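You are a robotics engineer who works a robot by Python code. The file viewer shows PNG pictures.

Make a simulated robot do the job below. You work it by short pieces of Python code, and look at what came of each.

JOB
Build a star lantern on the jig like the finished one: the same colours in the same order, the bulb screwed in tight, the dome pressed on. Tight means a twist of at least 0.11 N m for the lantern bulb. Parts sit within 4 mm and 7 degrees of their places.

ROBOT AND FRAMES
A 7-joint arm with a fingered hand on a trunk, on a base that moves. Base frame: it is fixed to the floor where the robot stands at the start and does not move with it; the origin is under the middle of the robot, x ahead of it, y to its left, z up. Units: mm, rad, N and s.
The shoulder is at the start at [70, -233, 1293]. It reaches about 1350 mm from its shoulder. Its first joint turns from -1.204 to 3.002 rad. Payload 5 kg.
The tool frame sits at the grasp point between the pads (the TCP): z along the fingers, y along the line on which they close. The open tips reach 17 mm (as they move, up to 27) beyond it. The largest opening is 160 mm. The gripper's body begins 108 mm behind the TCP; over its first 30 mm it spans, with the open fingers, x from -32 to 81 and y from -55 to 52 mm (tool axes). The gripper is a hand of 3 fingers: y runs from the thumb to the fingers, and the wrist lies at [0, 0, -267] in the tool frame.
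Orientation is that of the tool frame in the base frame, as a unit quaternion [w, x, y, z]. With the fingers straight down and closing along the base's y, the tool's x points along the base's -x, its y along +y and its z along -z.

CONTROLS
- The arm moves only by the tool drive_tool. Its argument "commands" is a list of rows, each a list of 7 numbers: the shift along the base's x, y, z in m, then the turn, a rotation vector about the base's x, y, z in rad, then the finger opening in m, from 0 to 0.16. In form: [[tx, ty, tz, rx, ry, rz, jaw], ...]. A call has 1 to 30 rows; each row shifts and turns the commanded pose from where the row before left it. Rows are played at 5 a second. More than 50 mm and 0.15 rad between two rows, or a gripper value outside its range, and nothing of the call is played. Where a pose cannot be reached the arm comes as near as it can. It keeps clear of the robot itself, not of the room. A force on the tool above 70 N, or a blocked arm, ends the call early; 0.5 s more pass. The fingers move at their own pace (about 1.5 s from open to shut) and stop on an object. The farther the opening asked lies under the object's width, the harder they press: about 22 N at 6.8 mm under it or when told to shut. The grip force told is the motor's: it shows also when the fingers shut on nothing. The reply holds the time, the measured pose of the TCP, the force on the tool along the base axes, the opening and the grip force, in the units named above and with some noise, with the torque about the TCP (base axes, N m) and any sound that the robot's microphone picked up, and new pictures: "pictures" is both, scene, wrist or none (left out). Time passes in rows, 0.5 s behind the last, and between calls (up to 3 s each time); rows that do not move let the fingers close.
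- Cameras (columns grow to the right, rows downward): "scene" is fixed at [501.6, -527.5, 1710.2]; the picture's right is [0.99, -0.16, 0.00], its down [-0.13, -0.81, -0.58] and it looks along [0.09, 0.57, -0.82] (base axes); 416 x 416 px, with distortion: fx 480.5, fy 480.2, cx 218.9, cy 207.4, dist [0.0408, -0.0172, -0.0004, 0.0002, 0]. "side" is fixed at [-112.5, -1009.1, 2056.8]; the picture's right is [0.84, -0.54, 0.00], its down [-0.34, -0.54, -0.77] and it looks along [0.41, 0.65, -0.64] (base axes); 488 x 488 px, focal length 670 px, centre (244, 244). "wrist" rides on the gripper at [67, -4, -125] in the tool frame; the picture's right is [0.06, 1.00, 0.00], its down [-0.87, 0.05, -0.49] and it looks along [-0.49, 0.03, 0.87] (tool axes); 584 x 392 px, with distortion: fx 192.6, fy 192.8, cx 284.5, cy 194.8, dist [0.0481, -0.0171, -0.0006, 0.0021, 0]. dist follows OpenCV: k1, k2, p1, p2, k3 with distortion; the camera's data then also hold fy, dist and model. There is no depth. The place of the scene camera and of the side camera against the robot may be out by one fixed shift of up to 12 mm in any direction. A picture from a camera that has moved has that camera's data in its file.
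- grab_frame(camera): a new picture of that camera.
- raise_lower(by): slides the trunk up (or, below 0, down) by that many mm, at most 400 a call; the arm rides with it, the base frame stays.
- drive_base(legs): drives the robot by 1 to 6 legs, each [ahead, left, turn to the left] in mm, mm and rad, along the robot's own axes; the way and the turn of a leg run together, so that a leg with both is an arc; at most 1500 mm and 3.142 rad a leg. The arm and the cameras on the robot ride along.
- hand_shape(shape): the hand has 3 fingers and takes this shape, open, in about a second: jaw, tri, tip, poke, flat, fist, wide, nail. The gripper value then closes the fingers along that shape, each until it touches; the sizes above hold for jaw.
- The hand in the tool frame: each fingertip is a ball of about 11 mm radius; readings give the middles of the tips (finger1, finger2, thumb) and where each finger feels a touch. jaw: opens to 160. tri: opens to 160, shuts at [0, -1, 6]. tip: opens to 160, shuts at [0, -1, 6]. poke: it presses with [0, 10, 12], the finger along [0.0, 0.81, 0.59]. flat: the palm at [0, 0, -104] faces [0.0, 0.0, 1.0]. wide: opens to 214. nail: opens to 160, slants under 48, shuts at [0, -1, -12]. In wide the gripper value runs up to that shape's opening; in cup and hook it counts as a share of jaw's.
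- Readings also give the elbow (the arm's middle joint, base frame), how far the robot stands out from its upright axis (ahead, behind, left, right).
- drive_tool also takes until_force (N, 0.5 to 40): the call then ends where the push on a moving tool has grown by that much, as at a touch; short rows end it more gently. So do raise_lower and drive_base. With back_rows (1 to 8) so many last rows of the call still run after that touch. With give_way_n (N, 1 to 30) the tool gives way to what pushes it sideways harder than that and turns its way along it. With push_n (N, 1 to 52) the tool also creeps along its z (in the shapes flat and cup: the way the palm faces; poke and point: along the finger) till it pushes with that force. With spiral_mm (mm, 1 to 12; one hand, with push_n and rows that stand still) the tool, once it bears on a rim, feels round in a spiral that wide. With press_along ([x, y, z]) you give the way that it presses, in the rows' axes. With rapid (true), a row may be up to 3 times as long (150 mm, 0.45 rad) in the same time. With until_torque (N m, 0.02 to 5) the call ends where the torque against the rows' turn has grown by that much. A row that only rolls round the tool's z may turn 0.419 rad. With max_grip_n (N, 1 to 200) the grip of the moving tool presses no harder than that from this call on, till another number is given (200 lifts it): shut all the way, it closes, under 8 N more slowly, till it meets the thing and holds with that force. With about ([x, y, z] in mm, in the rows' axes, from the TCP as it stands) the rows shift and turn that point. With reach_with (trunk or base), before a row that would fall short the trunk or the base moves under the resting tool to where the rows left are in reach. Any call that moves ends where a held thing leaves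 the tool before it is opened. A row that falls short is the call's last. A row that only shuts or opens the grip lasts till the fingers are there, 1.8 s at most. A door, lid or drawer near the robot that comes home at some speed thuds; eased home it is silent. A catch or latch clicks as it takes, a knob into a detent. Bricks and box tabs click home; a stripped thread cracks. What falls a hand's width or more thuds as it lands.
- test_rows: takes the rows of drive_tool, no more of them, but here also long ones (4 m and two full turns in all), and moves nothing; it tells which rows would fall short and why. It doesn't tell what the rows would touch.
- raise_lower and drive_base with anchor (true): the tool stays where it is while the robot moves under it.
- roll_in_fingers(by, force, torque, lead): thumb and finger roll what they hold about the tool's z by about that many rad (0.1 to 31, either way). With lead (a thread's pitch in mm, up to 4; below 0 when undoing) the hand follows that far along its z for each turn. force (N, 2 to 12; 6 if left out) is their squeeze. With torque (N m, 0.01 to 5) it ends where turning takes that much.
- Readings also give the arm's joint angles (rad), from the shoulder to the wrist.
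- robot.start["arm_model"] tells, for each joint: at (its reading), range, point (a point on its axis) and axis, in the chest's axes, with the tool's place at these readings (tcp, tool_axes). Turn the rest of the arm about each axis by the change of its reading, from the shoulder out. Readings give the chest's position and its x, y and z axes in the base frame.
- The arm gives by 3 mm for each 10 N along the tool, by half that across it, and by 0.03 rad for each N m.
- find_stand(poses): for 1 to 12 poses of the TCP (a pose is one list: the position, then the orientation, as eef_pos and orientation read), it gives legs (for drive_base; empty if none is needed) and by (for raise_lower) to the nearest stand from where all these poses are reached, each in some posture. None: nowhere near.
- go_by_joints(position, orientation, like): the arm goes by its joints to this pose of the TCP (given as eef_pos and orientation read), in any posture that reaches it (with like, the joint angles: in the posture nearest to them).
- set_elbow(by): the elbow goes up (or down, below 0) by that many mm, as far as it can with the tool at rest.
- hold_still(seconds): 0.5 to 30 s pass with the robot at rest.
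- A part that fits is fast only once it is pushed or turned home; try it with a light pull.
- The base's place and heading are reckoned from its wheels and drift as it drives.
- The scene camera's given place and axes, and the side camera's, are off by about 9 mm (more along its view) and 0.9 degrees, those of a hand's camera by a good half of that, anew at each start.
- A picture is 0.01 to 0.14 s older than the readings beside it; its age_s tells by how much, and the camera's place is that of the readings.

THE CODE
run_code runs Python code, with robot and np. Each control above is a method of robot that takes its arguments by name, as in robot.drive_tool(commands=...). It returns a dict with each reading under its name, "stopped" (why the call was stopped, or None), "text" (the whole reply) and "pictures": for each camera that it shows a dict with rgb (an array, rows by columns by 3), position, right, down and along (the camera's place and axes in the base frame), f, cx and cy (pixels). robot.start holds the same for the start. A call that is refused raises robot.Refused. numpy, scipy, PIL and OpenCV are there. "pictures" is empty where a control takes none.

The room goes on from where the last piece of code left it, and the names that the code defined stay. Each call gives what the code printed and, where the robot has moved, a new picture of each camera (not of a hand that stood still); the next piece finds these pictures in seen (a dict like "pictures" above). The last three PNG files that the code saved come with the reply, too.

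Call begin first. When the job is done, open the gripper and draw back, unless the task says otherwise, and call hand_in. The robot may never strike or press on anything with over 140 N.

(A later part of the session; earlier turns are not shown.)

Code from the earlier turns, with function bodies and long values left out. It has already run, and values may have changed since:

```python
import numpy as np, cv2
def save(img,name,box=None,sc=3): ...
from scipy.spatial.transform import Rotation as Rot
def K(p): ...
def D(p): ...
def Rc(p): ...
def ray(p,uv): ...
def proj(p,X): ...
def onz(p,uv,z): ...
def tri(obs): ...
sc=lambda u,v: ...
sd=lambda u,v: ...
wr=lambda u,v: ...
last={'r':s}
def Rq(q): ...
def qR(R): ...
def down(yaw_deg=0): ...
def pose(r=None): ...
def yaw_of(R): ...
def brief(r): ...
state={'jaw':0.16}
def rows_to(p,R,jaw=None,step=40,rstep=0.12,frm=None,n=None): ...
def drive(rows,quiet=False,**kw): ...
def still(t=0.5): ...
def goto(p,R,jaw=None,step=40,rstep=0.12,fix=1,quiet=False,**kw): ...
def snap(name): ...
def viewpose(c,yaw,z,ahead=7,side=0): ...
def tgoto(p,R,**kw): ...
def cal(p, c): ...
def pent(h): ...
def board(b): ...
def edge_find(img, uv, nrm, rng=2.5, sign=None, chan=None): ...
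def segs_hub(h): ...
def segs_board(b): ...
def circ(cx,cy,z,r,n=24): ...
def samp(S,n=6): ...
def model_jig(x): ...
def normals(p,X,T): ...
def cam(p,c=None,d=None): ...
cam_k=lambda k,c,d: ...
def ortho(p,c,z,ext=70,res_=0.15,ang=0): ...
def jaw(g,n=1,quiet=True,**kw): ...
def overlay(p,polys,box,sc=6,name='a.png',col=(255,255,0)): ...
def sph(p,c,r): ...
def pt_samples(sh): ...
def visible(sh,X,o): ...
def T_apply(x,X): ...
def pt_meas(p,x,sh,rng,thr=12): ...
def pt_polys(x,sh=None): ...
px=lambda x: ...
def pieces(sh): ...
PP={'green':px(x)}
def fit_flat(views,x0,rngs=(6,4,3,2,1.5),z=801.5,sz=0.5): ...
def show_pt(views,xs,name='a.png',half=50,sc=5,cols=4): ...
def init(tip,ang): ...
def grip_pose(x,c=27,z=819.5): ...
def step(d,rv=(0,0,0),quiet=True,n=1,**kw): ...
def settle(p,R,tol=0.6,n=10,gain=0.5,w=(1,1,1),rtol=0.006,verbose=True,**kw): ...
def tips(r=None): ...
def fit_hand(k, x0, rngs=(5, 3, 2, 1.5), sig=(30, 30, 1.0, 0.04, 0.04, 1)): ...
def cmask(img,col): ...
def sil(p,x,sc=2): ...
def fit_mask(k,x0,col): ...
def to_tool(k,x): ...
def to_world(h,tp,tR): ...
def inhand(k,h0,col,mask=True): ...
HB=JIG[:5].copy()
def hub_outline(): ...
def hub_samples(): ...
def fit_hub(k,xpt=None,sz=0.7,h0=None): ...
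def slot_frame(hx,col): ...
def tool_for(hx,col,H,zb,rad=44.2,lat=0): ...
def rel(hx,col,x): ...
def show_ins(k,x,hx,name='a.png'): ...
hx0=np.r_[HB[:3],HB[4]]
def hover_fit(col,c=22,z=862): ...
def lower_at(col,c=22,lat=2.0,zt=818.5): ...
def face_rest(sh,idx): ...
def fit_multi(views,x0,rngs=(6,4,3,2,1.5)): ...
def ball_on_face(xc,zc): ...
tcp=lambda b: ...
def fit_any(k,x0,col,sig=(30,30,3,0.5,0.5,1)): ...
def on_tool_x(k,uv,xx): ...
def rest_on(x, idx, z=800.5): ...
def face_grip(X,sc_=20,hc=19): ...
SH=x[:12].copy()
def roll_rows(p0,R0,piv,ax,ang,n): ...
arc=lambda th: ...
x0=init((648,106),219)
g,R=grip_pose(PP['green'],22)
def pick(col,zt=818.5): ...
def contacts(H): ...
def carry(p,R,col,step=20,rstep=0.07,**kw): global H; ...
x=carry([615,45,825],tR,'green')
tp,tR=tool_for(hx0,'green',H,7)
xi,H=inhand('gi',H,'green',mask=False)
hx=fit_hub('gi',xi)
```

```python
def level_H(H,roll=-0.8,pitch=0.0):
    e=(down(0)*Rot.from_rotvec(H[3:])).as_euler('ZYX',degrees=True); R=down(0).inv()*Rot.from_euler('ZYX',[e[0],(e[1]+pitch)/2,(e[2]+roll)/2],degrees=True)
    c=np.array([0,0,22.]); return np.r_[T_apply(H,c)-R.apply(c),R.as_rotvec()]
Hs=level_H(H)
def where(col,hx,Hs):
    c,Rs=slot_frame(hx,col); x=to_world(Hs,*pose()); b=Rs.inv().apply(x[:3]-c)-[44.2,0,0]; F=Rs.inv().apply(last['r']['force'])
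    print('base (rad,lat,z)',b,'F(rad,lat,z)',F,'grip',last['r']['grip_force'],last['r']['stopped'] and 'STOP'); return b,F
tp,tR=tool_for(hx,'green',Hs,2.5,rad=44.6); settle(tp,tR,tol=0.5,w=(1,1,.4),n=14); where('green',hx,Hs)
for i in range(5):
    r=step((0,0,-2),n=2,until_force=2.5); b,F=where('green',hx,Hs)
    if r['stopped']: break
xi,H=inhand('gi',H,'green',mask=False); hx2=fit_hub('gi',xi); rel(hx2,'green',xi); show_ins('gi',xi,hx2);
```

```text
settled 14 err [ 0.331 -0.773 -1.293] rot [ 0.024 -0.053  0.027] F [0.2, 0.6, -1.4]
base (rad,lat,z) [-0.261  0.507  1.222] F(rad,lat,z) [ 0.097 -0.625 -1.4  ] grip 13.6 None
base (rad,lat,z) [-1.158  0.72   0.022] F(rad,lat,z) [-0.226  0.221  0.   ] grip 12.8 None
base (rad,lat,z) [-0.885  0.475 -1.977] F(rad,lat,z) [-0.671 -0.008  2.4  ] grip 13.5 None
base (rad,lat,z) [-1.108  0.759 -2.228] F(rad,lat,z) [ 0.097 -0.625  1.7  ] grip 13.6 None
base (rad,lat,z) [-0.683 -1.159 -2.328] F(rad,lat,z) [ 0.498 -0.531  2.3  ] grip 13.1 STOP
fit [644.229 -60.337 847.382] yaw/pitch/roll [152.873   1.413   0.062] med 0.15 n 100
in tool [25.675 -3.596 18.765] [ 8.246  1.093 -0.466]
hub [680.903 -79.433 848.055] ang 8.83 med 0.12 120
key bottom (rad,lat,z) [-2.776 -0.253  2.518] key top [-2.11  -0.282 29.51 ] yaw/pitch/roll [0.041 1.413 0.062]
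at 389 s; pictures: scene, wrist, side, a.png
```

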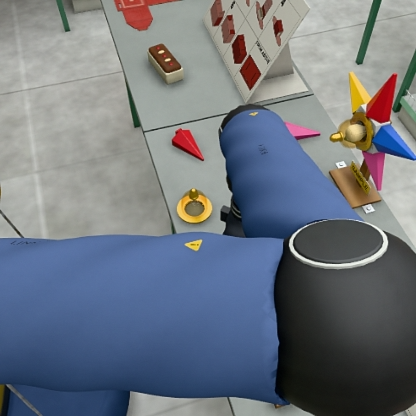

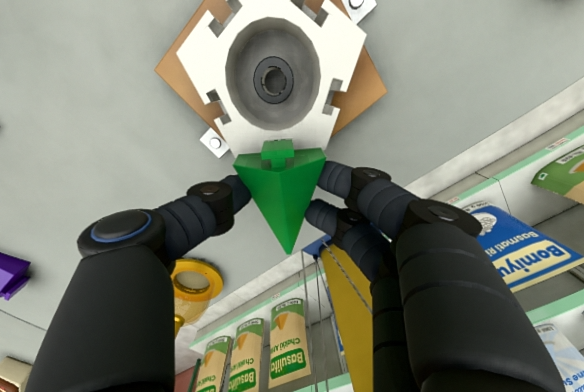

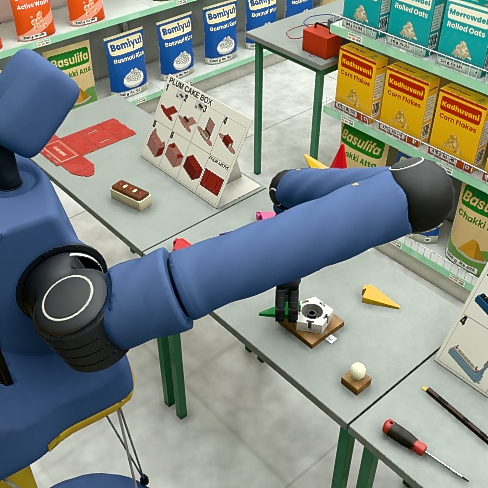

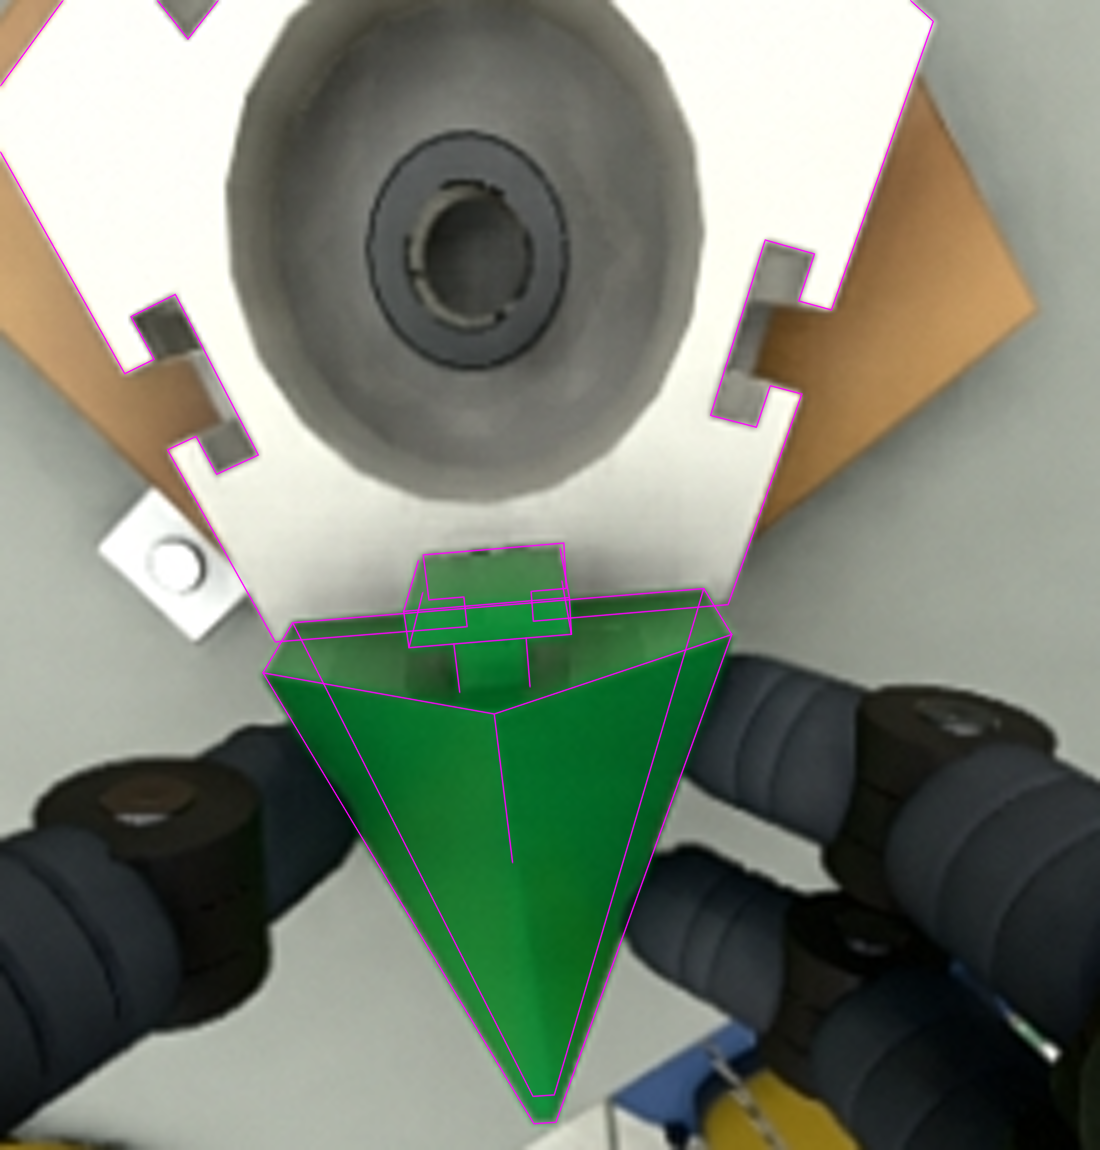

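```python
import io,contextlib
def meas(col,k='ins'):
    global H
    with contextlib.redirect_stdout(io.StringIO()):
        xi,H=inhand(k,H,col,mask=False); h=fit_hub(k,xi)
    c,Rs=slot_frame(h,col); kb=Rs.inv().apply(T_apply(xi,np.array([[-7.7,0,3],[-7.7,0,30],[0,0,0]]))-c)-[[36.45,0,0],[36.45,0,0],[44.15,0,0]]
    e=(Rs.inv()*Rot.from_rotvec(xi[3:])).as_euler('ZYX',degrees=True); F=Rs.inv().apply(last['r'].get('mean force',last['r']['force']))
    print('key(rad,lat) %5.2f %5.2f | top %5.2f %5.2f | base z %6.2f | ypr'%(kb[0,0],kb[0,1],kb[1,0],kb[1,1],kb[2,2]),np.round(e,1),'F',np.round(F,1),'Hx %.1f Hz %.1f grip %.1f'%(H[0],H[2],last['r']['grip_force']))
    state['xi']=xi; state['hx']=h
    return dict(rad=kb[0,0],lat=kb[0,1],z=kb[2,2],e=e,Rs=Rs,F=F,top=kb[1])
def nudge(m,rad,lat,z,gain=0.7,rot=False,**kw):
    d=np.array([(rad-m['rad'])*gain,(lat-m['lat'])*gain,z-m['z'] if z is not None else 0]); rv=np.zeros(3)
    if rot: rv=m['Rs'].apply(-np.radians(m['e'][::-1])*[0.4,0.7,0.8]); d=d-m['Rs'].inv().apply(np.cross(rv,T_apply(state['xi'],np.array([-7.7,0,3]))-pose()[0]))
    return step(m['Rs'].apply(d),rv,n=max(1,int(np.ceil(np.linalg.norm(d)/2))),**kw)
step((0,0,4),n=2); m=meas('green')
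nudge(m,1.0,0,2.5,gain=1,rot=True); m=meas('green')
for i in range(5):
    if abs(m['rad']-0.8)<0.5 and abs(m['lat'])<0.5: break
    nudge(m,0.8,0,1.5); m=meas('green')
nudge(m,0.6,0,-1.5,until_force=2.5); m=meas('green')
show_ins('ins',state['xi'],state['hx']);
```

```text
key(rad,lat) -2.24  0.21 | top -1.92  0.05 | base z   1.89 | ypr [-0.1  0.7  0.3] F [-0.1  0.1 -0.3] Hx 25.6 Hz 19.1 grip 13.9
key(rad,lat)  1.55  0.59 | top  1.38  0.44 | base z   1.85 | ypr [-0.1 -0.4  0.3] F [ 0.3 -0.2 -0.2] Hx 25.4 Hz 19.4 grip 13.8
key(rad,lat)  1.04 -0.24 | top  0.88 -0.32 | base z   1.31 | ypr [-0.  -0.3  0.2] F [ 0.4 -0.3 -0.3] Hx 25.3 Hz 19.5 grip 13.5
key(rad,lat)  0.17 -0.98 | top  0.10 -1.09 | base z  -0.94 | ypr [-0.1 -0.1  0.2] F [-0.   0.2 -0.2] Hx 25.6 Hz 19.1 grip 13.3
at 394 s; pictures: scene, wrist, side, a.png
```

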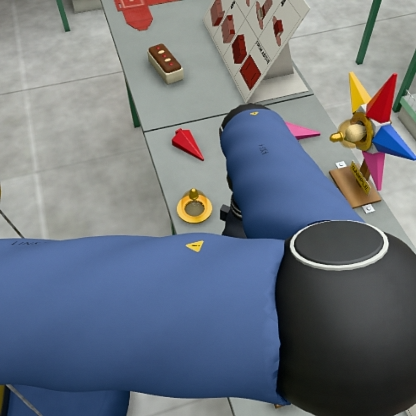

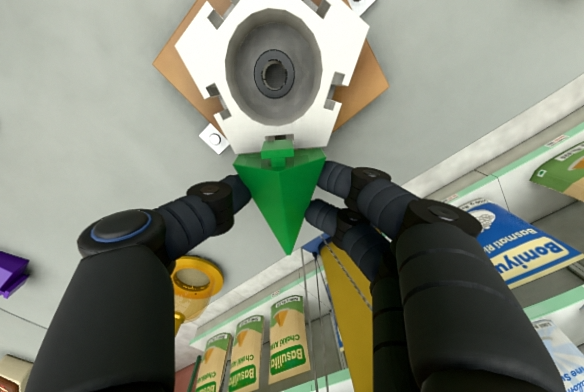

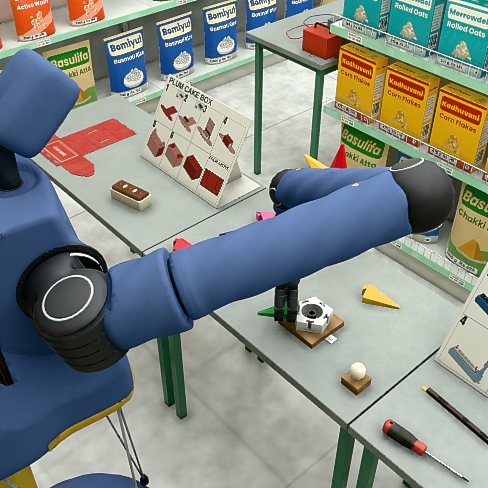

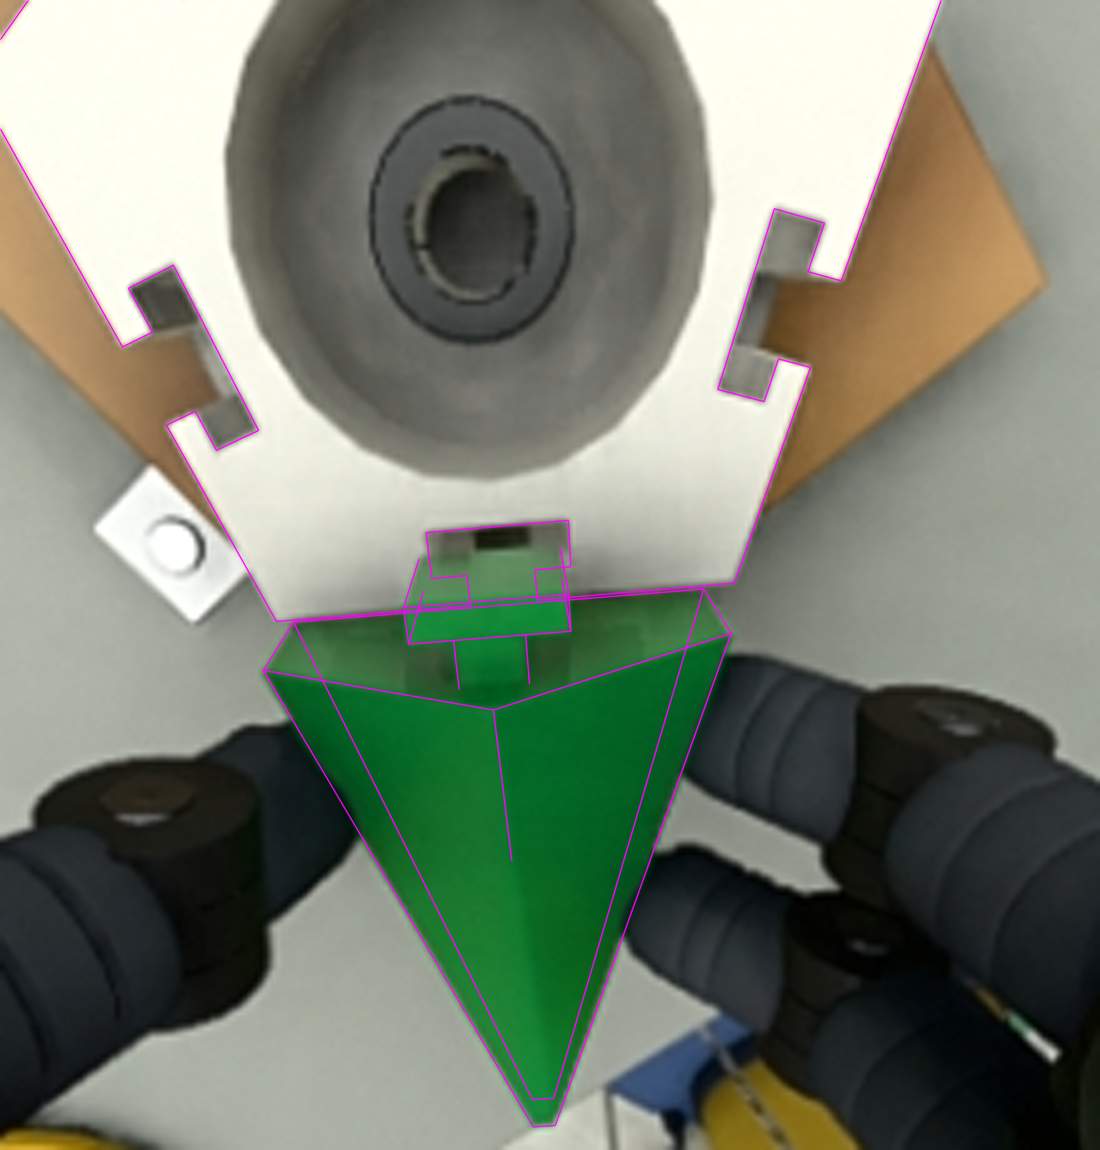

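```python
def descend(col,m,zend,dz=2.0,fmax=3):
    while m['z']>zend+0.7:
        r=nudge(m,0.1,0,max(m['z']-dz,zend),gain=0.6,until_force=fmax); z0=m['z']; m=meas(col)
        if r['stopped'] or m['F'][2]>fmax or m['z']>z0-0.2 and m['F'][2]>1.5: print('held up',r['stopped']); break
    return m
m=descend('green',m,-10)
show_ins('ins',state['xi'],state['hx']);
```

```text
key(rad,lat)  0.17  0.13 | top -0.09 -0.01 | base z  -3.73 | ypr [-0.  -0.5  0.3] F [ 0.1  0.  -0.2] Hx 25.2 Hz 19.6 grip 13.0
key(rad,lat)  0.35  0.75 | top -0.08  0.60 | base z  -5.31 | ypr [ 0.  -0.9  0.3] F [ 0.4 -0.3  0.2] Hx 25.0 Hz 19.9 grip 14.0
key(rad,lat)  0.03 -0.52 | top -0.13 -0.68 | base z  -6.98 | ypr [-0.  -0.3  0.3] F [-0.2 -0.  -0.2] Hx 25.4 Hz 19.4 grip 13.5
key(rad,lat)  0.07 -0.77 | top -0.18 -0.96 | base z  -8.41 | ypr [-0.  -0.5  0.4] F [ 0.3 -0.1 -0.2] Hx 25.3 Hz 19.5 grip 13.5
key(rad,lat)  0.55  0.23 | top  0.37  0.04 | base z -10.44 | ypr [-0.1 -0.4  0.4] F [ 0.   0.1 -0.2] Hx 25.4 Hz 19.4 grip 13.2
at 400 s; pictures: scene, wrist, side, a.png
```

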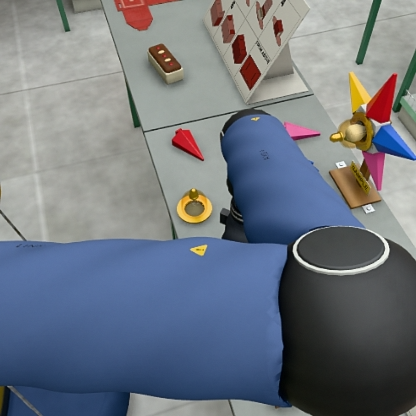

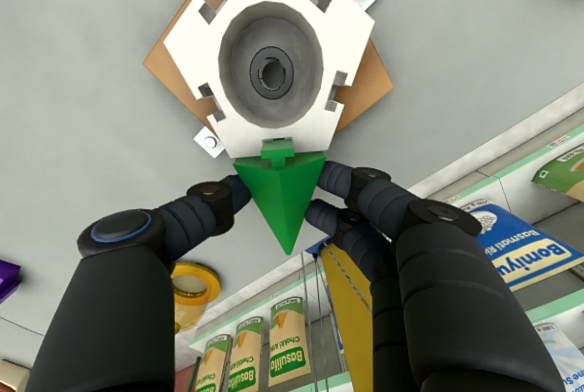

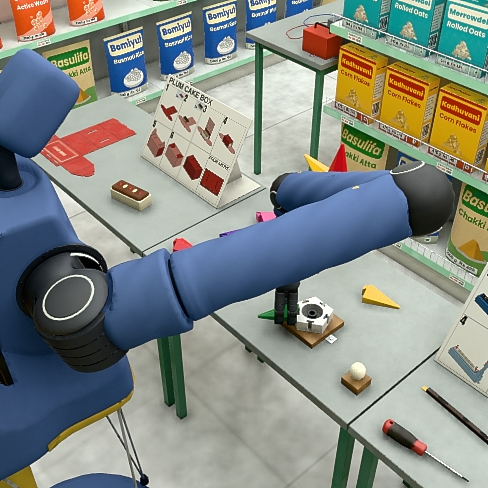

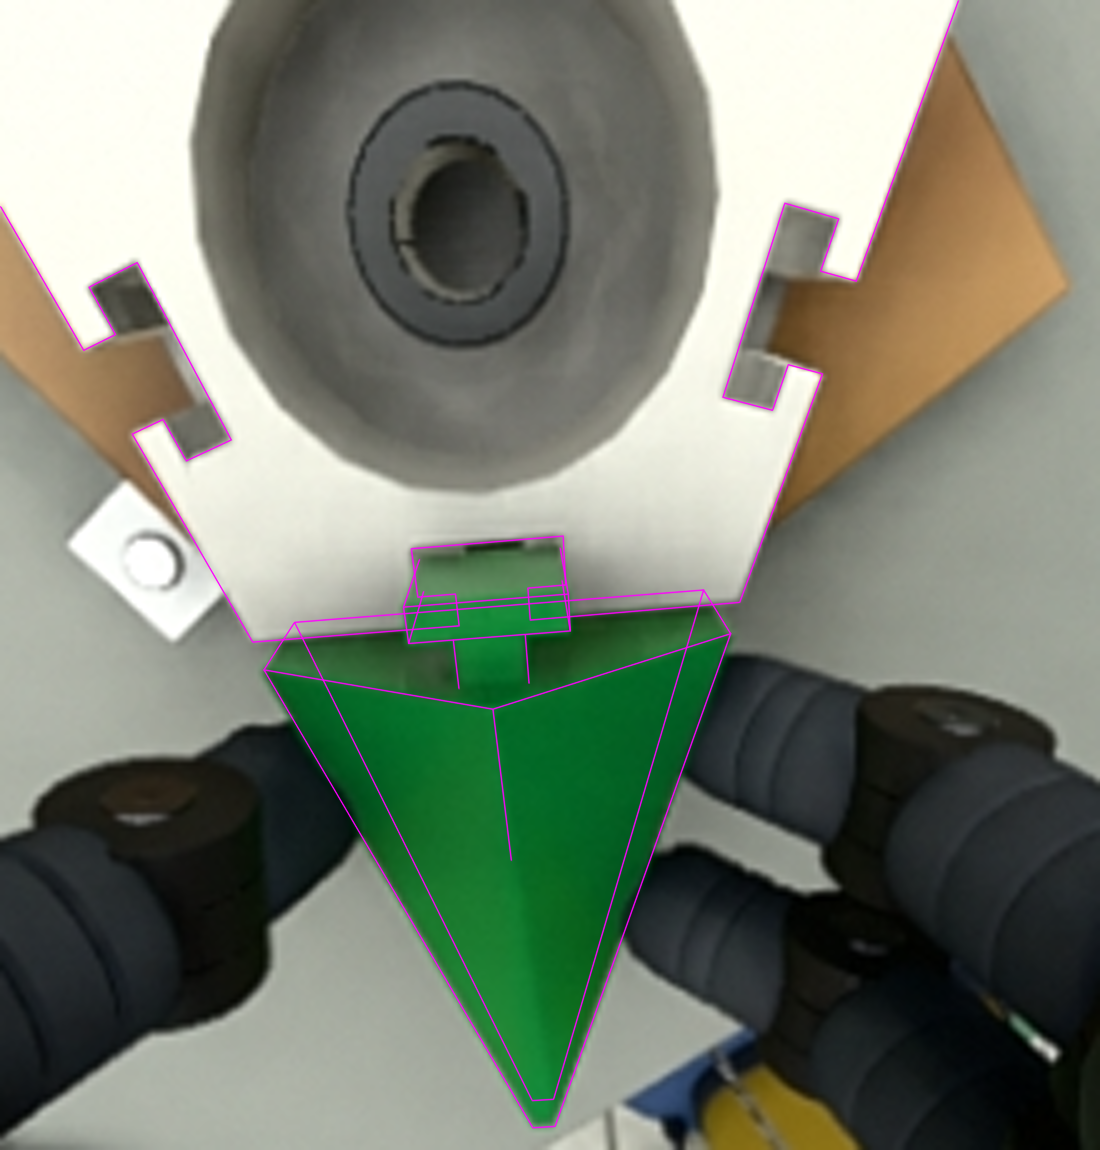

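```python
m=descend('green',m,-34,dz=3)
print(last['r']['text'])
show_ins('ins',state['xi'],state['hx']);
```

```text
key(rad,lat) -0.11 -0.62 | top -0.23 -0.65 | base z -13.23 | ypr [ 0.1 -0.3  0.1] F [ 1.1 -0.2  0.1] Hx 25.4 Hz 19.4 grip 13.6
key(rad,lat) -0.71  0.32 | top -0.63 -0.03 | base z -15.35 | ypr [-0.1  0.2  0.7] F [ 1.1 -0.2 -0. ] Hx 26.1 Hz 18.4 grip 13.4
key(rad,lat) -0.02  0.54 | top -0.03  0.33 | base z -19.04 | ypr [-0.3 -0.   0.5] F [ 0.4  0.3 -0.2] Hx 26.0 Hz 18.8 grip 14.2
key(rad,lat) -1.08 -0.34 | top -0.88 -0.59 | base z -21.67 | ypr [0.  0.4 0.5] F [ 0.1  0.3 -0.4] Hx 26.6 Hz 17.8 grip 13.7
key(rad,lat) -0.65  0.75 | top -0.05  0.62 | base z -23.84 | ypr [0.1 1.3 0.3] F [-0.3 -0.1  0.3] Hx 26.7 Hz 18.0 grip 7.9
key(rad,lat)  0.04  0.67 | top  0.59  0.70 | base z -27.87 | ypr [-0.2  1.2 -0.1] F [-0.7 -0.1 -0.3] Hx 26.8 Hz 18.0 grip 7.6
key(rad,lat)  0.18  0.11 | top  0.66  0.51 | base z -30.60 | ypr [-0.2  1.  -0.8] F [ 0.1  0.3 -0. ] Hx 26.6 Hz 18.1 grip 9.1
key(rad,lat) -0.41 -0.58 | top -0.01 -0.65 | base z -30.84 | ypr [-0.1  0.8  0.1] F [-0.  -0.3  0.6] Hx 27.1 Hz 17.6 grip 8.8
held up stopped in row 2: the force on the tool changed by as much as was asked; the commanded pose now lies on the row's line, as far along as the tool got
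t: 410.4
eef_pos: [617.4, -46.3, 834.1]
orientation: [0.005, 0.953, -0.304, -0.005]
force: [0.0, 0.1, -0.2]
mean force: [0.13, 0.25, 0.58]
torque: [-0.01, 0.01, 0.02]
finger_gap: 39.8
grip_force: 8.8
shape: jaw
fingertips: [[15.2, 31.1, 5.4], [-15.1, 28.1, 6.1], [0.4, -32.9, 5.1]]
touch: [[16.3, 23.2, 6.3], [-14.0, 18.5, 5.8], [4.0, -24.1, 4.5]]
joint angles: [1.854, 0.365, -2.159, 2.059, -1.033, 0.026, -0.902]
elbow: [592.6, -404.8, 1418.6]
trunk travel left (down, up): [-680.0, 260.0]
robot x, y, heading: [1.9, 2.3, -0.002]
stands out: [701.0, 280.0, 280.0, 499.0]
chest position: [6.2, -3.3, 1288.8]
chest axes: [[1.0, 0.0, -0.0047], [0.0, 1.0, 0.0027], [0.0047, -0.0027, 1.0]]
at 410 s; pictures: scene, wrist, side, a.png
```

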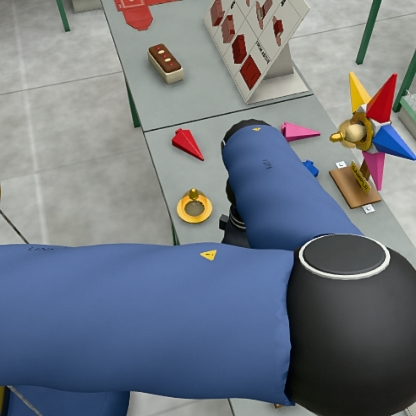

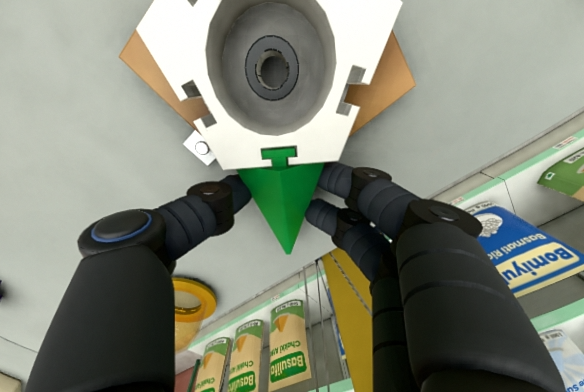

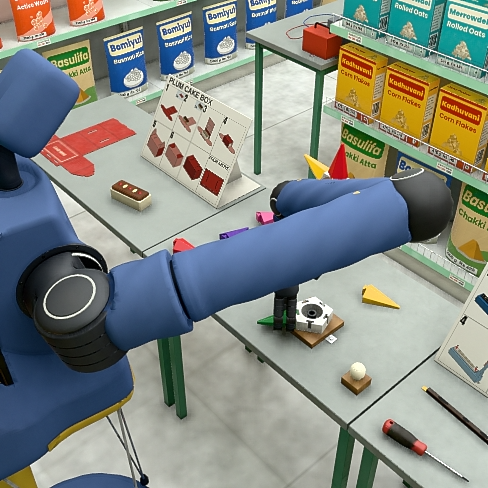

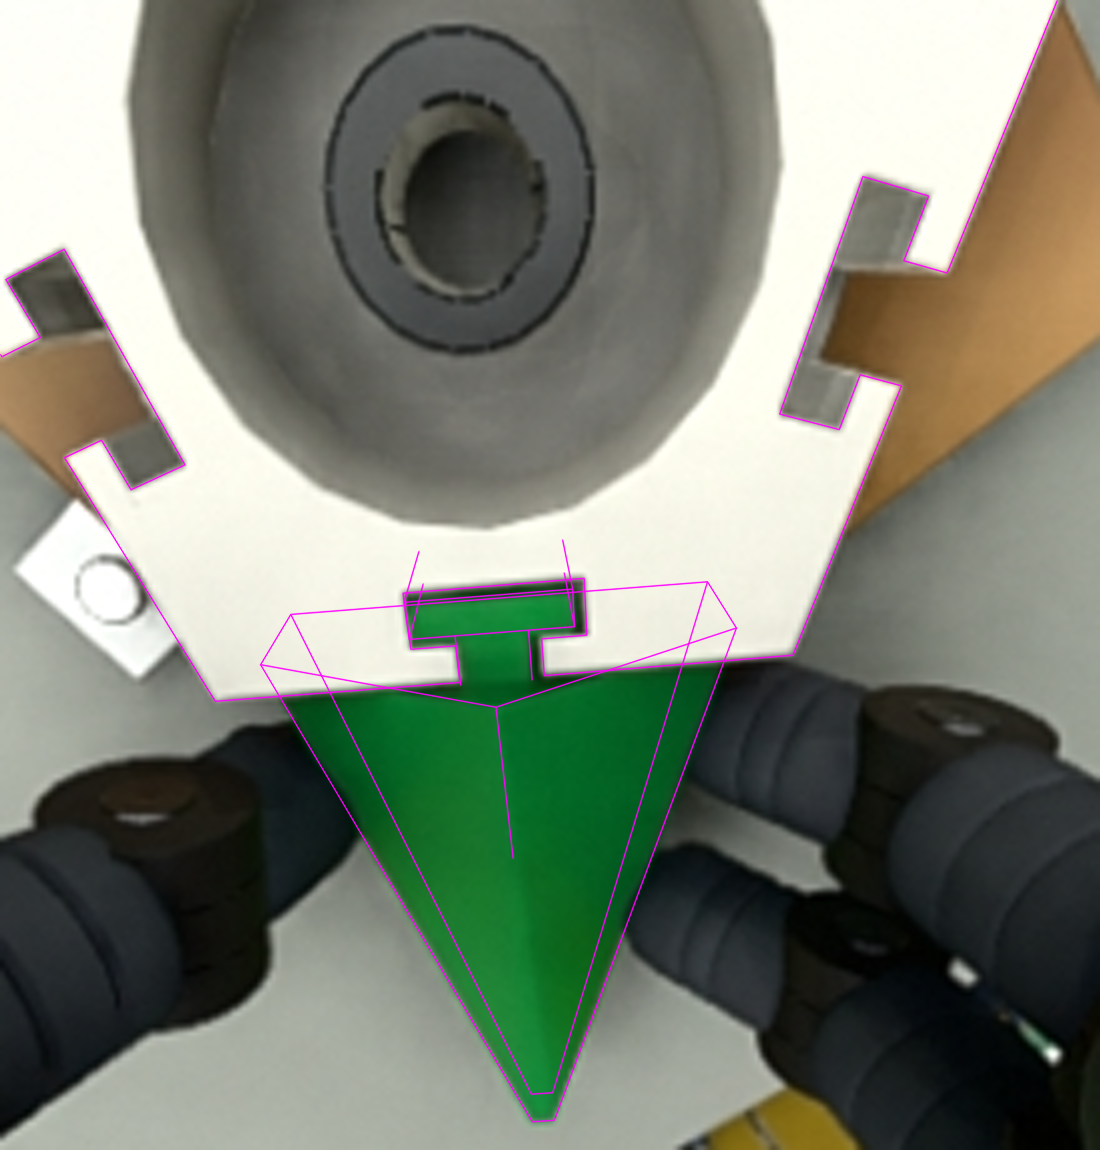

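```python
def release(col):
    jaw(46); jaw(54); r=step((0,0,8),n=2,until_force=4); jaw(64); r=step((0,0,40),n=4); 
    k=col+'_s'; snap(k)
    h=fit_hub(k,state['xi']); x=fit_hand(k,state['xi'],rngs=(4,3,2,1.5),sig=(2,2,1,.05,.05,.05)); rel(h,col,x); show_ins(k,x,h); return x
SEAT={'green':release('green')}
```

```text
hub [679.2   -79.965 846.987] ang 8.81 med 0.11 121
fit [641.262 -60.46  816.705] yaw/pitch/roll [152.185   0.775  -0.938] med 0.10 n 78
key bottom (rad,lat,z) [ -1.499   0.12  -27.179] key top [-1.129  0.558 -0.185] yaw/pitch/roll [-0.623  0.775 -0.938]
at 415 s; pictures: scene, wrist, side, a.png
```

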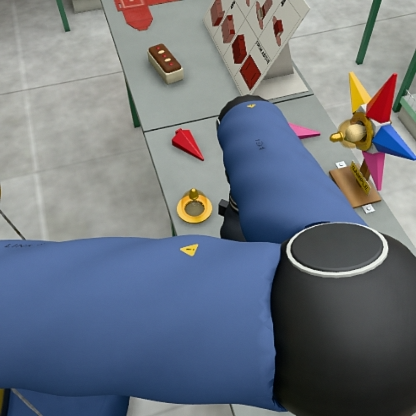

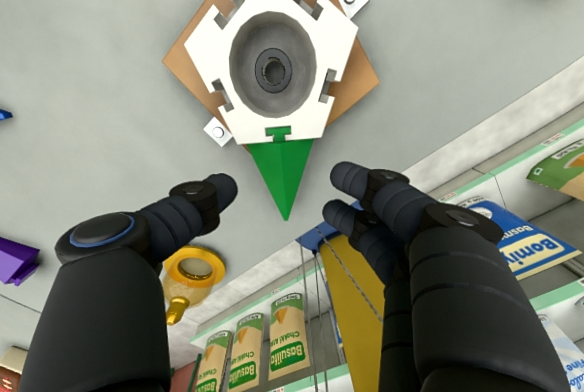

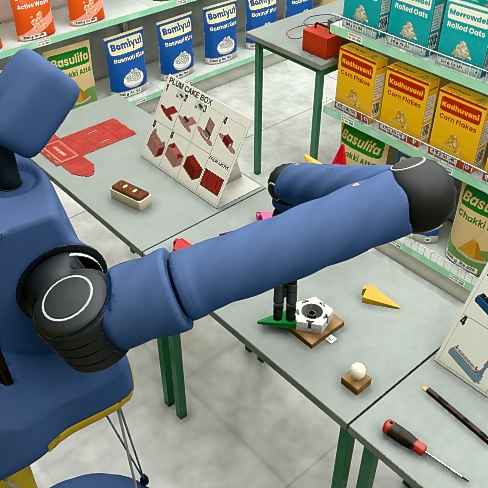

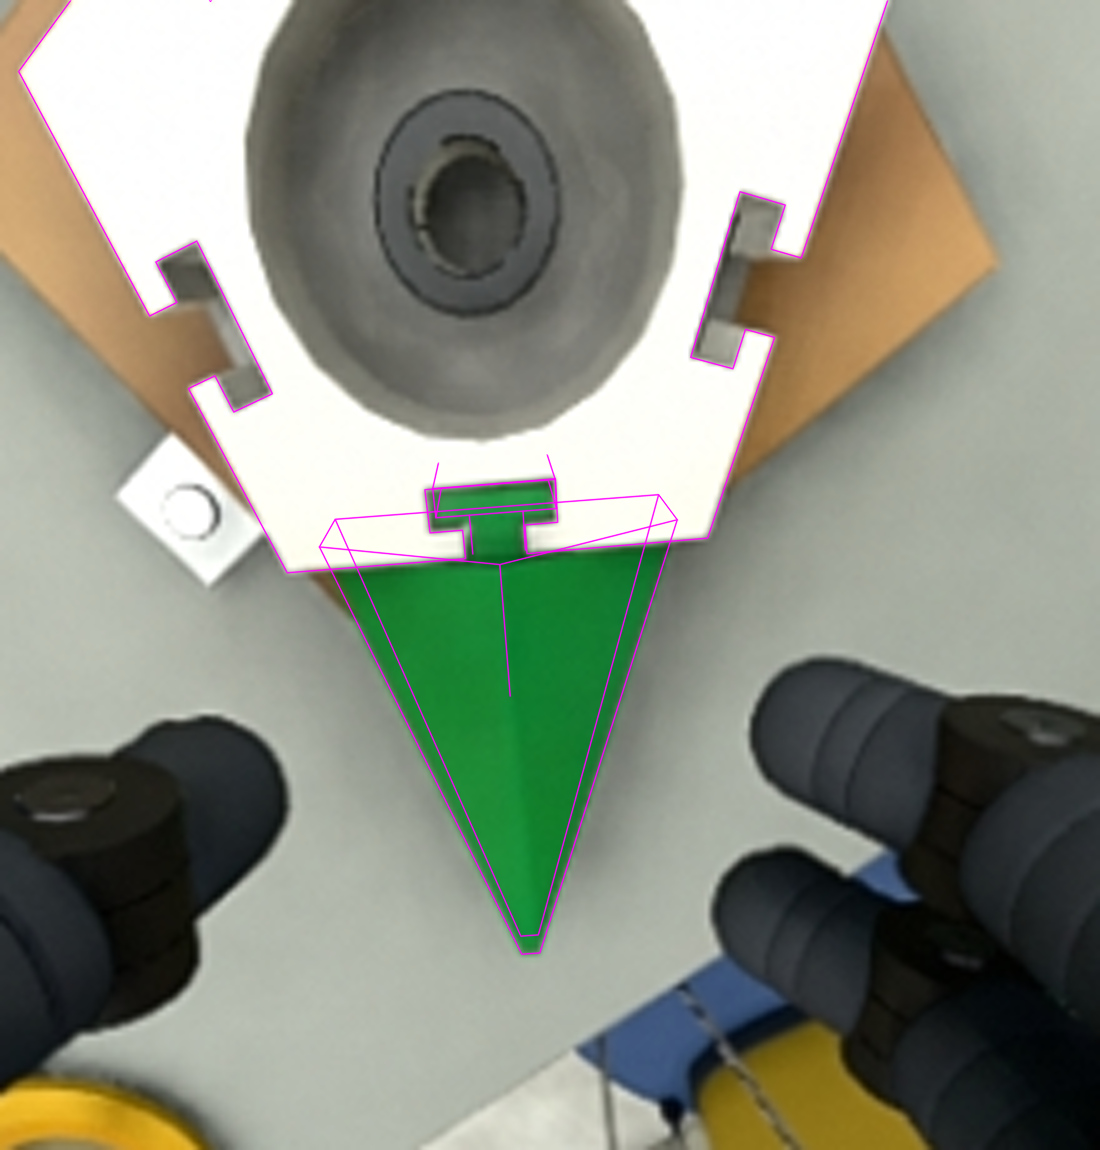

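```python
step((0,0,30),n=2); jaw(68)
tgoto([740,-70,915],down(45),fix=0,quiet=True)
g,R=grip_pose(PP['yellow'],22); tgoto([g[0],g[1],905],R,fix=0)
hover_fit('yellow')
x,H=pick('yellow'); show_pt(['yellow_g'],[x],half=80,sc=5)
```

```text
t 423.9 pos [882.2 -95.8 906. ] yaw -64.2 z-ax [-0.002  0.004 -1.   ] F [-0.1, -0.5, 0.8] T [0.01, 0.01, -0.01] gap 66.3 grip 0.1 | stop: None
    joints allow a turn about the tool's z of: [0.873, -5.411]
flat fit [870.778 -76.815 800.497] ang -63.9 med 0.25 n 126
settled 3 err [ 0.36  -0.401 -0.4  ] rot [-0.255  0.024  0.086] F [-0.1, 0.3, 0.2]
flat fit [871.711 -77.533 800.496] ang -64.1 med 0.22 n 124
settled 5 err [ 0.364 -0.06   0.5  ] rot [-0.134  0.219 -0.117] F [0.4, -1.3, 0.4]
t 434.0 pos [884.6 -96.8 819.1] yaw -64.0 z-ax [ 0.001  0.002 -1.   ] F [-0.8, -0.7, 1.3] T [0.03, -0.03, -0.01] gap 66.9 grip 0.1 | stop: None
    mean force: [0.15, 0.16, 0.94]
    touch: [-, [-14.7, 44.9, 18.9], -]
gap 43.9 grip 5.6 tips [[15.2, 32.8, 5.9], [-13.9, 28.8, 6.1], [0.2, -32.0, 3.8]] touch [[15.6, 24.3, 6.4], [-13.5, 19.9, 5.4], [4.3, -22.5, 3.9]]
gap 40.8 grip 13.6 tips [[14.9, 32.1, 5.8], [-15.0, 28.0, 6.0], [-0.3, -31.2, 4.2]] touch [[15.5, 24.2, 6.0], [-13.4, 19.2, 6.2], [3.8, -23.0, 3.7]]
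fit [870.866 -74.071 800.188] yaw/pitch/roll [-55.95    0.343  -0.446] med 0.13 n 98
in tool [26.284 -2.319 18.659] [ 8.061  0.239 -0.4  ]
f1 s 13.8 h 12.6 wall 17.4
f2 s 43.1 h 13.0 wall 13.5
th s 19.6 h 14.2 wall 16.6
at 439 s; pictures: scene, wrist, side, a.png
```

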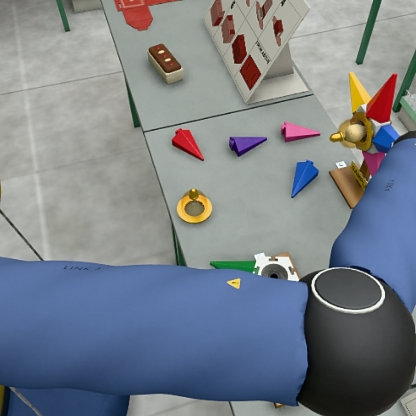

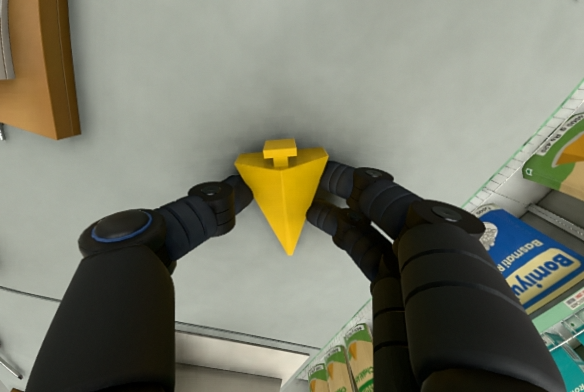

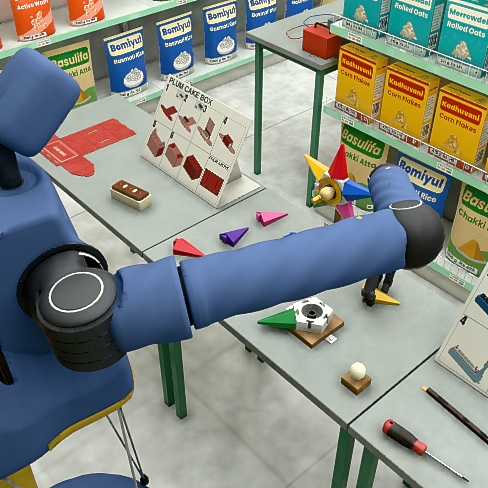

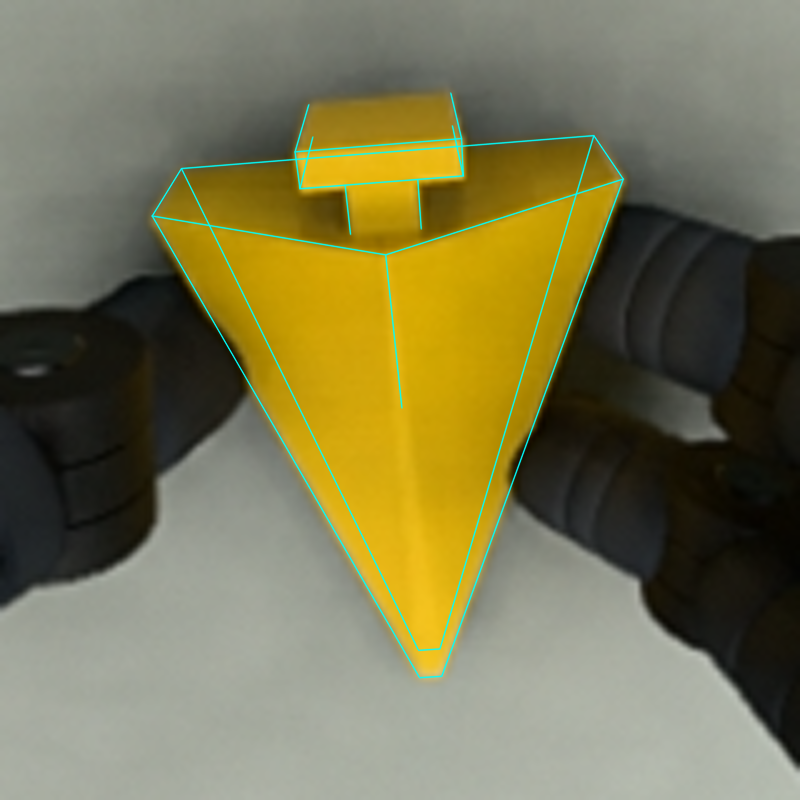

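```python
_pt_meas0=pt_meas
def pt_meas(p,x,sh,rng,thr=12):
    m,n,ok=_pt_meas0(p,x,sh,rng,thr)
    X=T_apply(x,pt_samples(sh)[0]); o=p['position']; t=(HB[2]-o[2])/(X[:,2]-o[2]); I=o+(X-o)*t[:,None]
    an=HB[4]+np.radians(72*np.arange(5)); d=((I[:,:2]-HB[:2])@np.array([np.cos(an),np.sin(an)])).max(1)
    return m,n,ok&~((X[:,2]<HB[2]-0.5)&(d<45.7))
def lineup(col):
    global H
    tp,tR=tool_for(hx0,col,level_H(H),6,rad=45.2)
    tgoto(tp+[0,0,1],tR,fix=0,step=15,rstep=0.07,quiet=True,until_force=4)
    m=meas(col); nudge(m,1.0,0,4,gain=0.9,rot=True); m=meas(col)
    for i in range(7):
        if abs(m['rad']-0.9)<0.5 and abs(m['lat'])<0.6 and m['z']<2.5 and np.abs(m['e']).max()<1.2: break
        nudge(m,0.9,0,1.5,rot=np.abs(m['e']).max()>0.7,until_force=2.5); m=meas(col)
    nudge(m,0.7,0,-1.5,until_force=2.5); m=meas(col)
    return m
step((0,0,7),n=2); x,H=inhand('yellow_c',H,'yellow')
tp,tR=tool_for(hx0,'yellow',level_H(H),7); print(tp,yaw_of(tR))
carry([835,-70,826],down(0),'yellow')
carry([805,0,826],tR,'yellow')
carry([795,10,tp[2]+2],tR,'yellow',step=12)
m=lineup('yellow'); show_ins('ins',state['xi'],state['hx']);
```

```text
fit [869.539 -74.563 807.605] yaw/pitch/roll [-56.038   0.39   -0.208] med 0.13 n 102
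in tool [26.482 -2.253 18.442] [ 7.973  0.285 -0.162]
[694.259 -10.438 873.028] 72.69144602304341
at [836.5, -67.9, 824.6] gap 40.8 grip 14.0 F [-0.5, -0.9, 0.1]
fit [810.089 -70.551 806.221] yaw/pitch/roll [ 7.851  0.258 -0.938] med 0.11 n 100
in tool [26.538 -2.531 18.316] [ 8.079  0.403 -1.15 ]
at [802.8, -2.3, 829.3] gap 40.8 grip 14.1 F [-0.1, 0.3, 0.9]
fit [798.205 -27.661 809.834] yaw/pitch/roll [80.718 -0.451 -0.583] med 0.09 n 101
in tool [26.483 -2.738 18.584] [ 7.965 -0.049 -0.831]
at [793.1, 10.4, 875.7] gap 40.8 grip 14.1 F [-0.6, -0.7, -0.6]
fit [788.087 -15.355 855.844] yaw/pitch/roll [80.694 -0.672 -0.363] med 0.16 n 104
in tool [25.841 -2.465 19.687] [ 7.849 -0.512 -0.527]
key(rad,lat)  0.07  0.71 | top  0.34  0.76 | base z   6.05 | ypr [ 0.   0.6 -0.1] F [ 0.   0.1 -0.3] Hx 26.8 Hz 18.2 grip 14.3
key(rad,lat)  1.12 -1.66 | top  1.23 -1.68 | base z   4.89 | ypr [0.1 0.2 0. ] F [ 0.4 -0.4 -0.3] Hx 26.8 Hz 18.4 grip 14.1
key(rad,lat)  1.66 -0.47 | top  1.76 -0.50 | base z   2.78 | ypr [0.1 0.2 0.1] F [-0.1 -0.  -0.2] Hx 26.7 Hz 18.5 grip 14.0
key(rad,lat)  0.91 -0.57 | top  0.99 -0.63 | base z   1.51 | ypr [0.  0.2 0.1] F [ 0.1 -0.1 -0.2] Hx 26.7 Hz 18.5 grip 14.4
key(rad,lat)  0.35 -1.46 | top  0.45 -1.48 | base z  -1.58 | ypr [0.  0.2 0. ] F [ 0.2 -0.5 -0.2] Hx 26.8 Hz 18.4 grip 13.4
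at 461 s; pictures: scene, wrist, side, a.png
```

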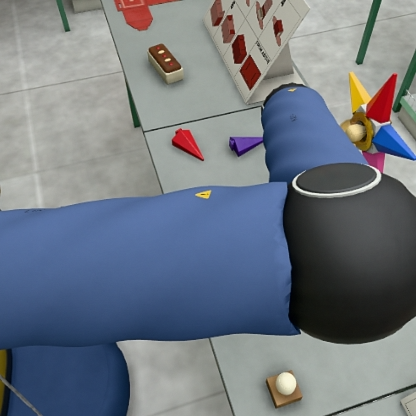

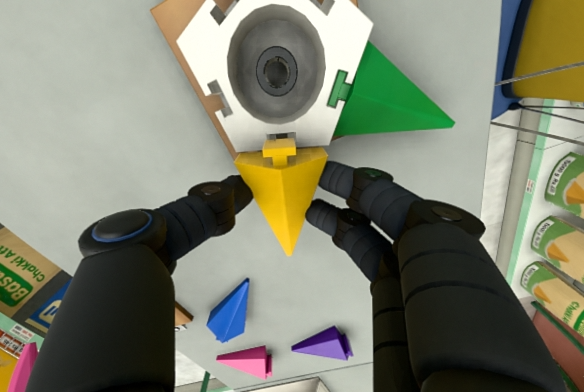

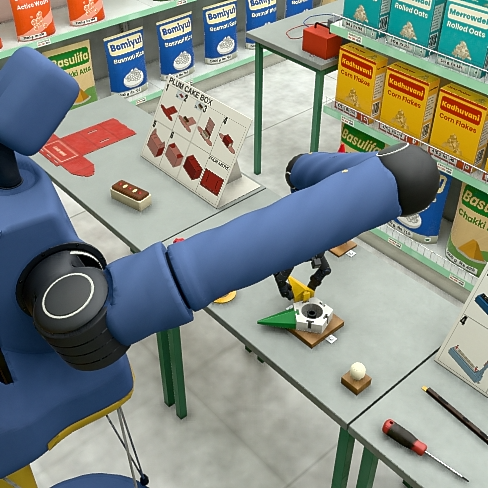

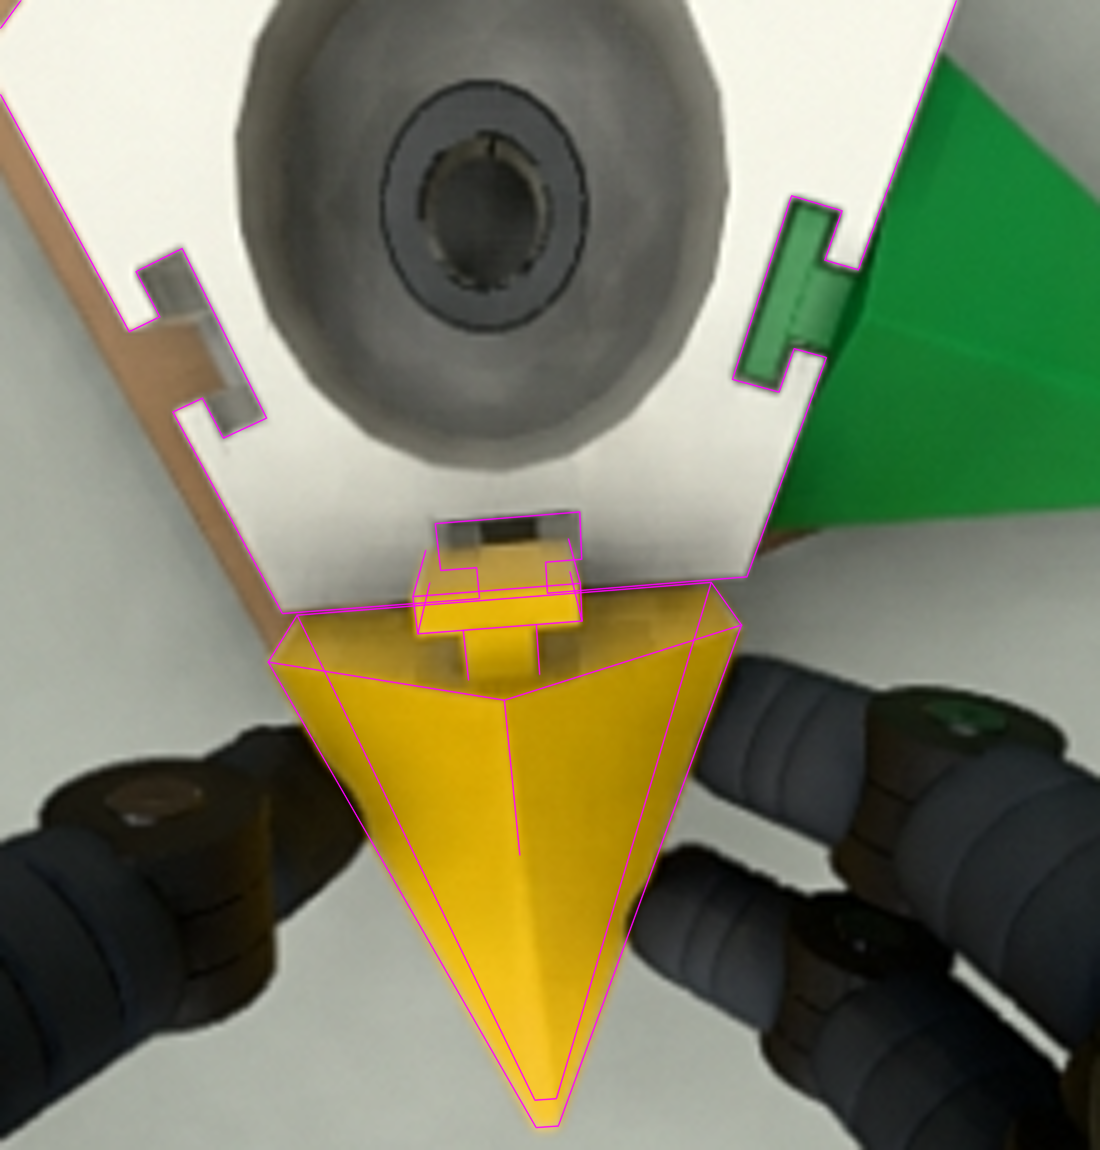

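```python
nudge(m,0.2,0,None,gain=0.8); m=meas('yellow')
m=descend('yellow',m,-10)
if m['z']<-8.5: m=descend('yellow',m,-34,dz=3)
print(last['r']['eef_pos']); tips(); show_ins('ins',state['xi'],state['hx']);
```

```text
key(rad,lat)  0.78 -0.08 | top  0.85 -0.15 | base z  -2.02 | ypr [0.  0.1 0.1] F [-0.1 -0.4 -0.6] Hx 26.7 Hz 18.4 grip 14.2
key(rad,lat)  0.09  0.87 | top  0.17  0.72 | base z  -4.03 | ypr [0.  0.2 0.3] F [-0.4 -0.2  0.3] Hx 26.8 Hz 18.4 grip 13.8
key(rad,lat) -0.42  0.76 | top -0.33  0.53 | base z  -6.09 | ypr [-0.   0.2  0.5] F [-0.  -0.1 -0.2] Hx 26.8 Hz 18.4 grip 14.2
key(rad,lat) -0.06 -0.31 | top -0.02 -0.31 | base z  -8.43 | ypr [0.  0.1 0. ] F [-0.3  0.  -0.1] Hx 26.7 Hz 18.6 grip 14.1
key(rad,lat)  0.27  0.57 | top  0.39  0.53 | base z -10.14 | ypr [0.  0.3 0.1] F [-0.1  0.3 -0.2] Hx 26.8 Hz 18.5 grip 13.8
key(rad,lat)  0.55  0.55 | top  0.63  0.43 | base z -12.51 | ypr [-0.   0.2  0.3] F [-0.2 -0.3 -0. ] Hx 26.7 Hz 18.6 grip 13.8
key(rad,lat)  0.03  0.33 | top  0.02  0.26 | base z -15.07 | ypr [-0.  -0.   0.1] F [ 0.3  0.5 -0.2] Hx 26.4 Hz 18.9 grip 14.0
key(rad,lat) -0.40 -0.64 | top -0.43 -0.68 | base z -18.54 | ypr [ 0.1 -0.   0.1] F [-0.   0.4 -0.4] Hx 26.5 Hz 18.8 grip 13.8
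key(rad,lat)  0.68  0.18 | top  0.74  0.18 | base z -21.67 | ypr [-0.   0.1 -0. ] F [-0.3 -0.3  0. ] Hx 26.5 Hz 18.9 grip 14.2
key(rad,lat)  0.17 -0.08 | top  0.20 -0.12 | base z -23.38 | ypr [0.1 0.1 0.1] F [-0.1 -0.  -0.2] Hx 26.4 Hz 18.9 grip 14.5
key(rad,lat) -0.00 -0.15 | top  0.11 -0.01 | base z -25.88 | ypr [-0.1  0.2 -0.3] F [ 0.1 -0.1 -0.1] Hx 26.6 Hz 18.7 grip 13.6
key(rad,lat) -2.08 -0.05 | top -1.77  0.11 | base z -28.09 | ypr [-0.3  0.7 -0.3] F [-0.  -0.3 -0.1] Hx 28.3 Hz 16.7 grip 14.1
key(rad,lat) -1.58 -0.61 | top -1.39 -0.38 | base z -29.56 | ypr [ 0.1  0.4 -0.5] F [-0.2  0.7  1.5] Hx 28.3 Hz 16.8 grip 14.1
held up stopped in row 2: the force on the tool changed by as much as was asked; the commanded pose now lies on the row's line, as far along as the tool got
[696.1, -8.6, 834.1]
gap 40.8 grip 14.1 tips [[14.9, 32.1, 5.8], [-15.0, 27.4, 5.0], [0.5, -30.8, 5.2]] touch [[16.0, 23.8, 6.4], [-14.3, 19.4, 5.0], [2.5, -23.4, 6.1]]
at 478 s; pictures: scene, wrist, side, a.png
```

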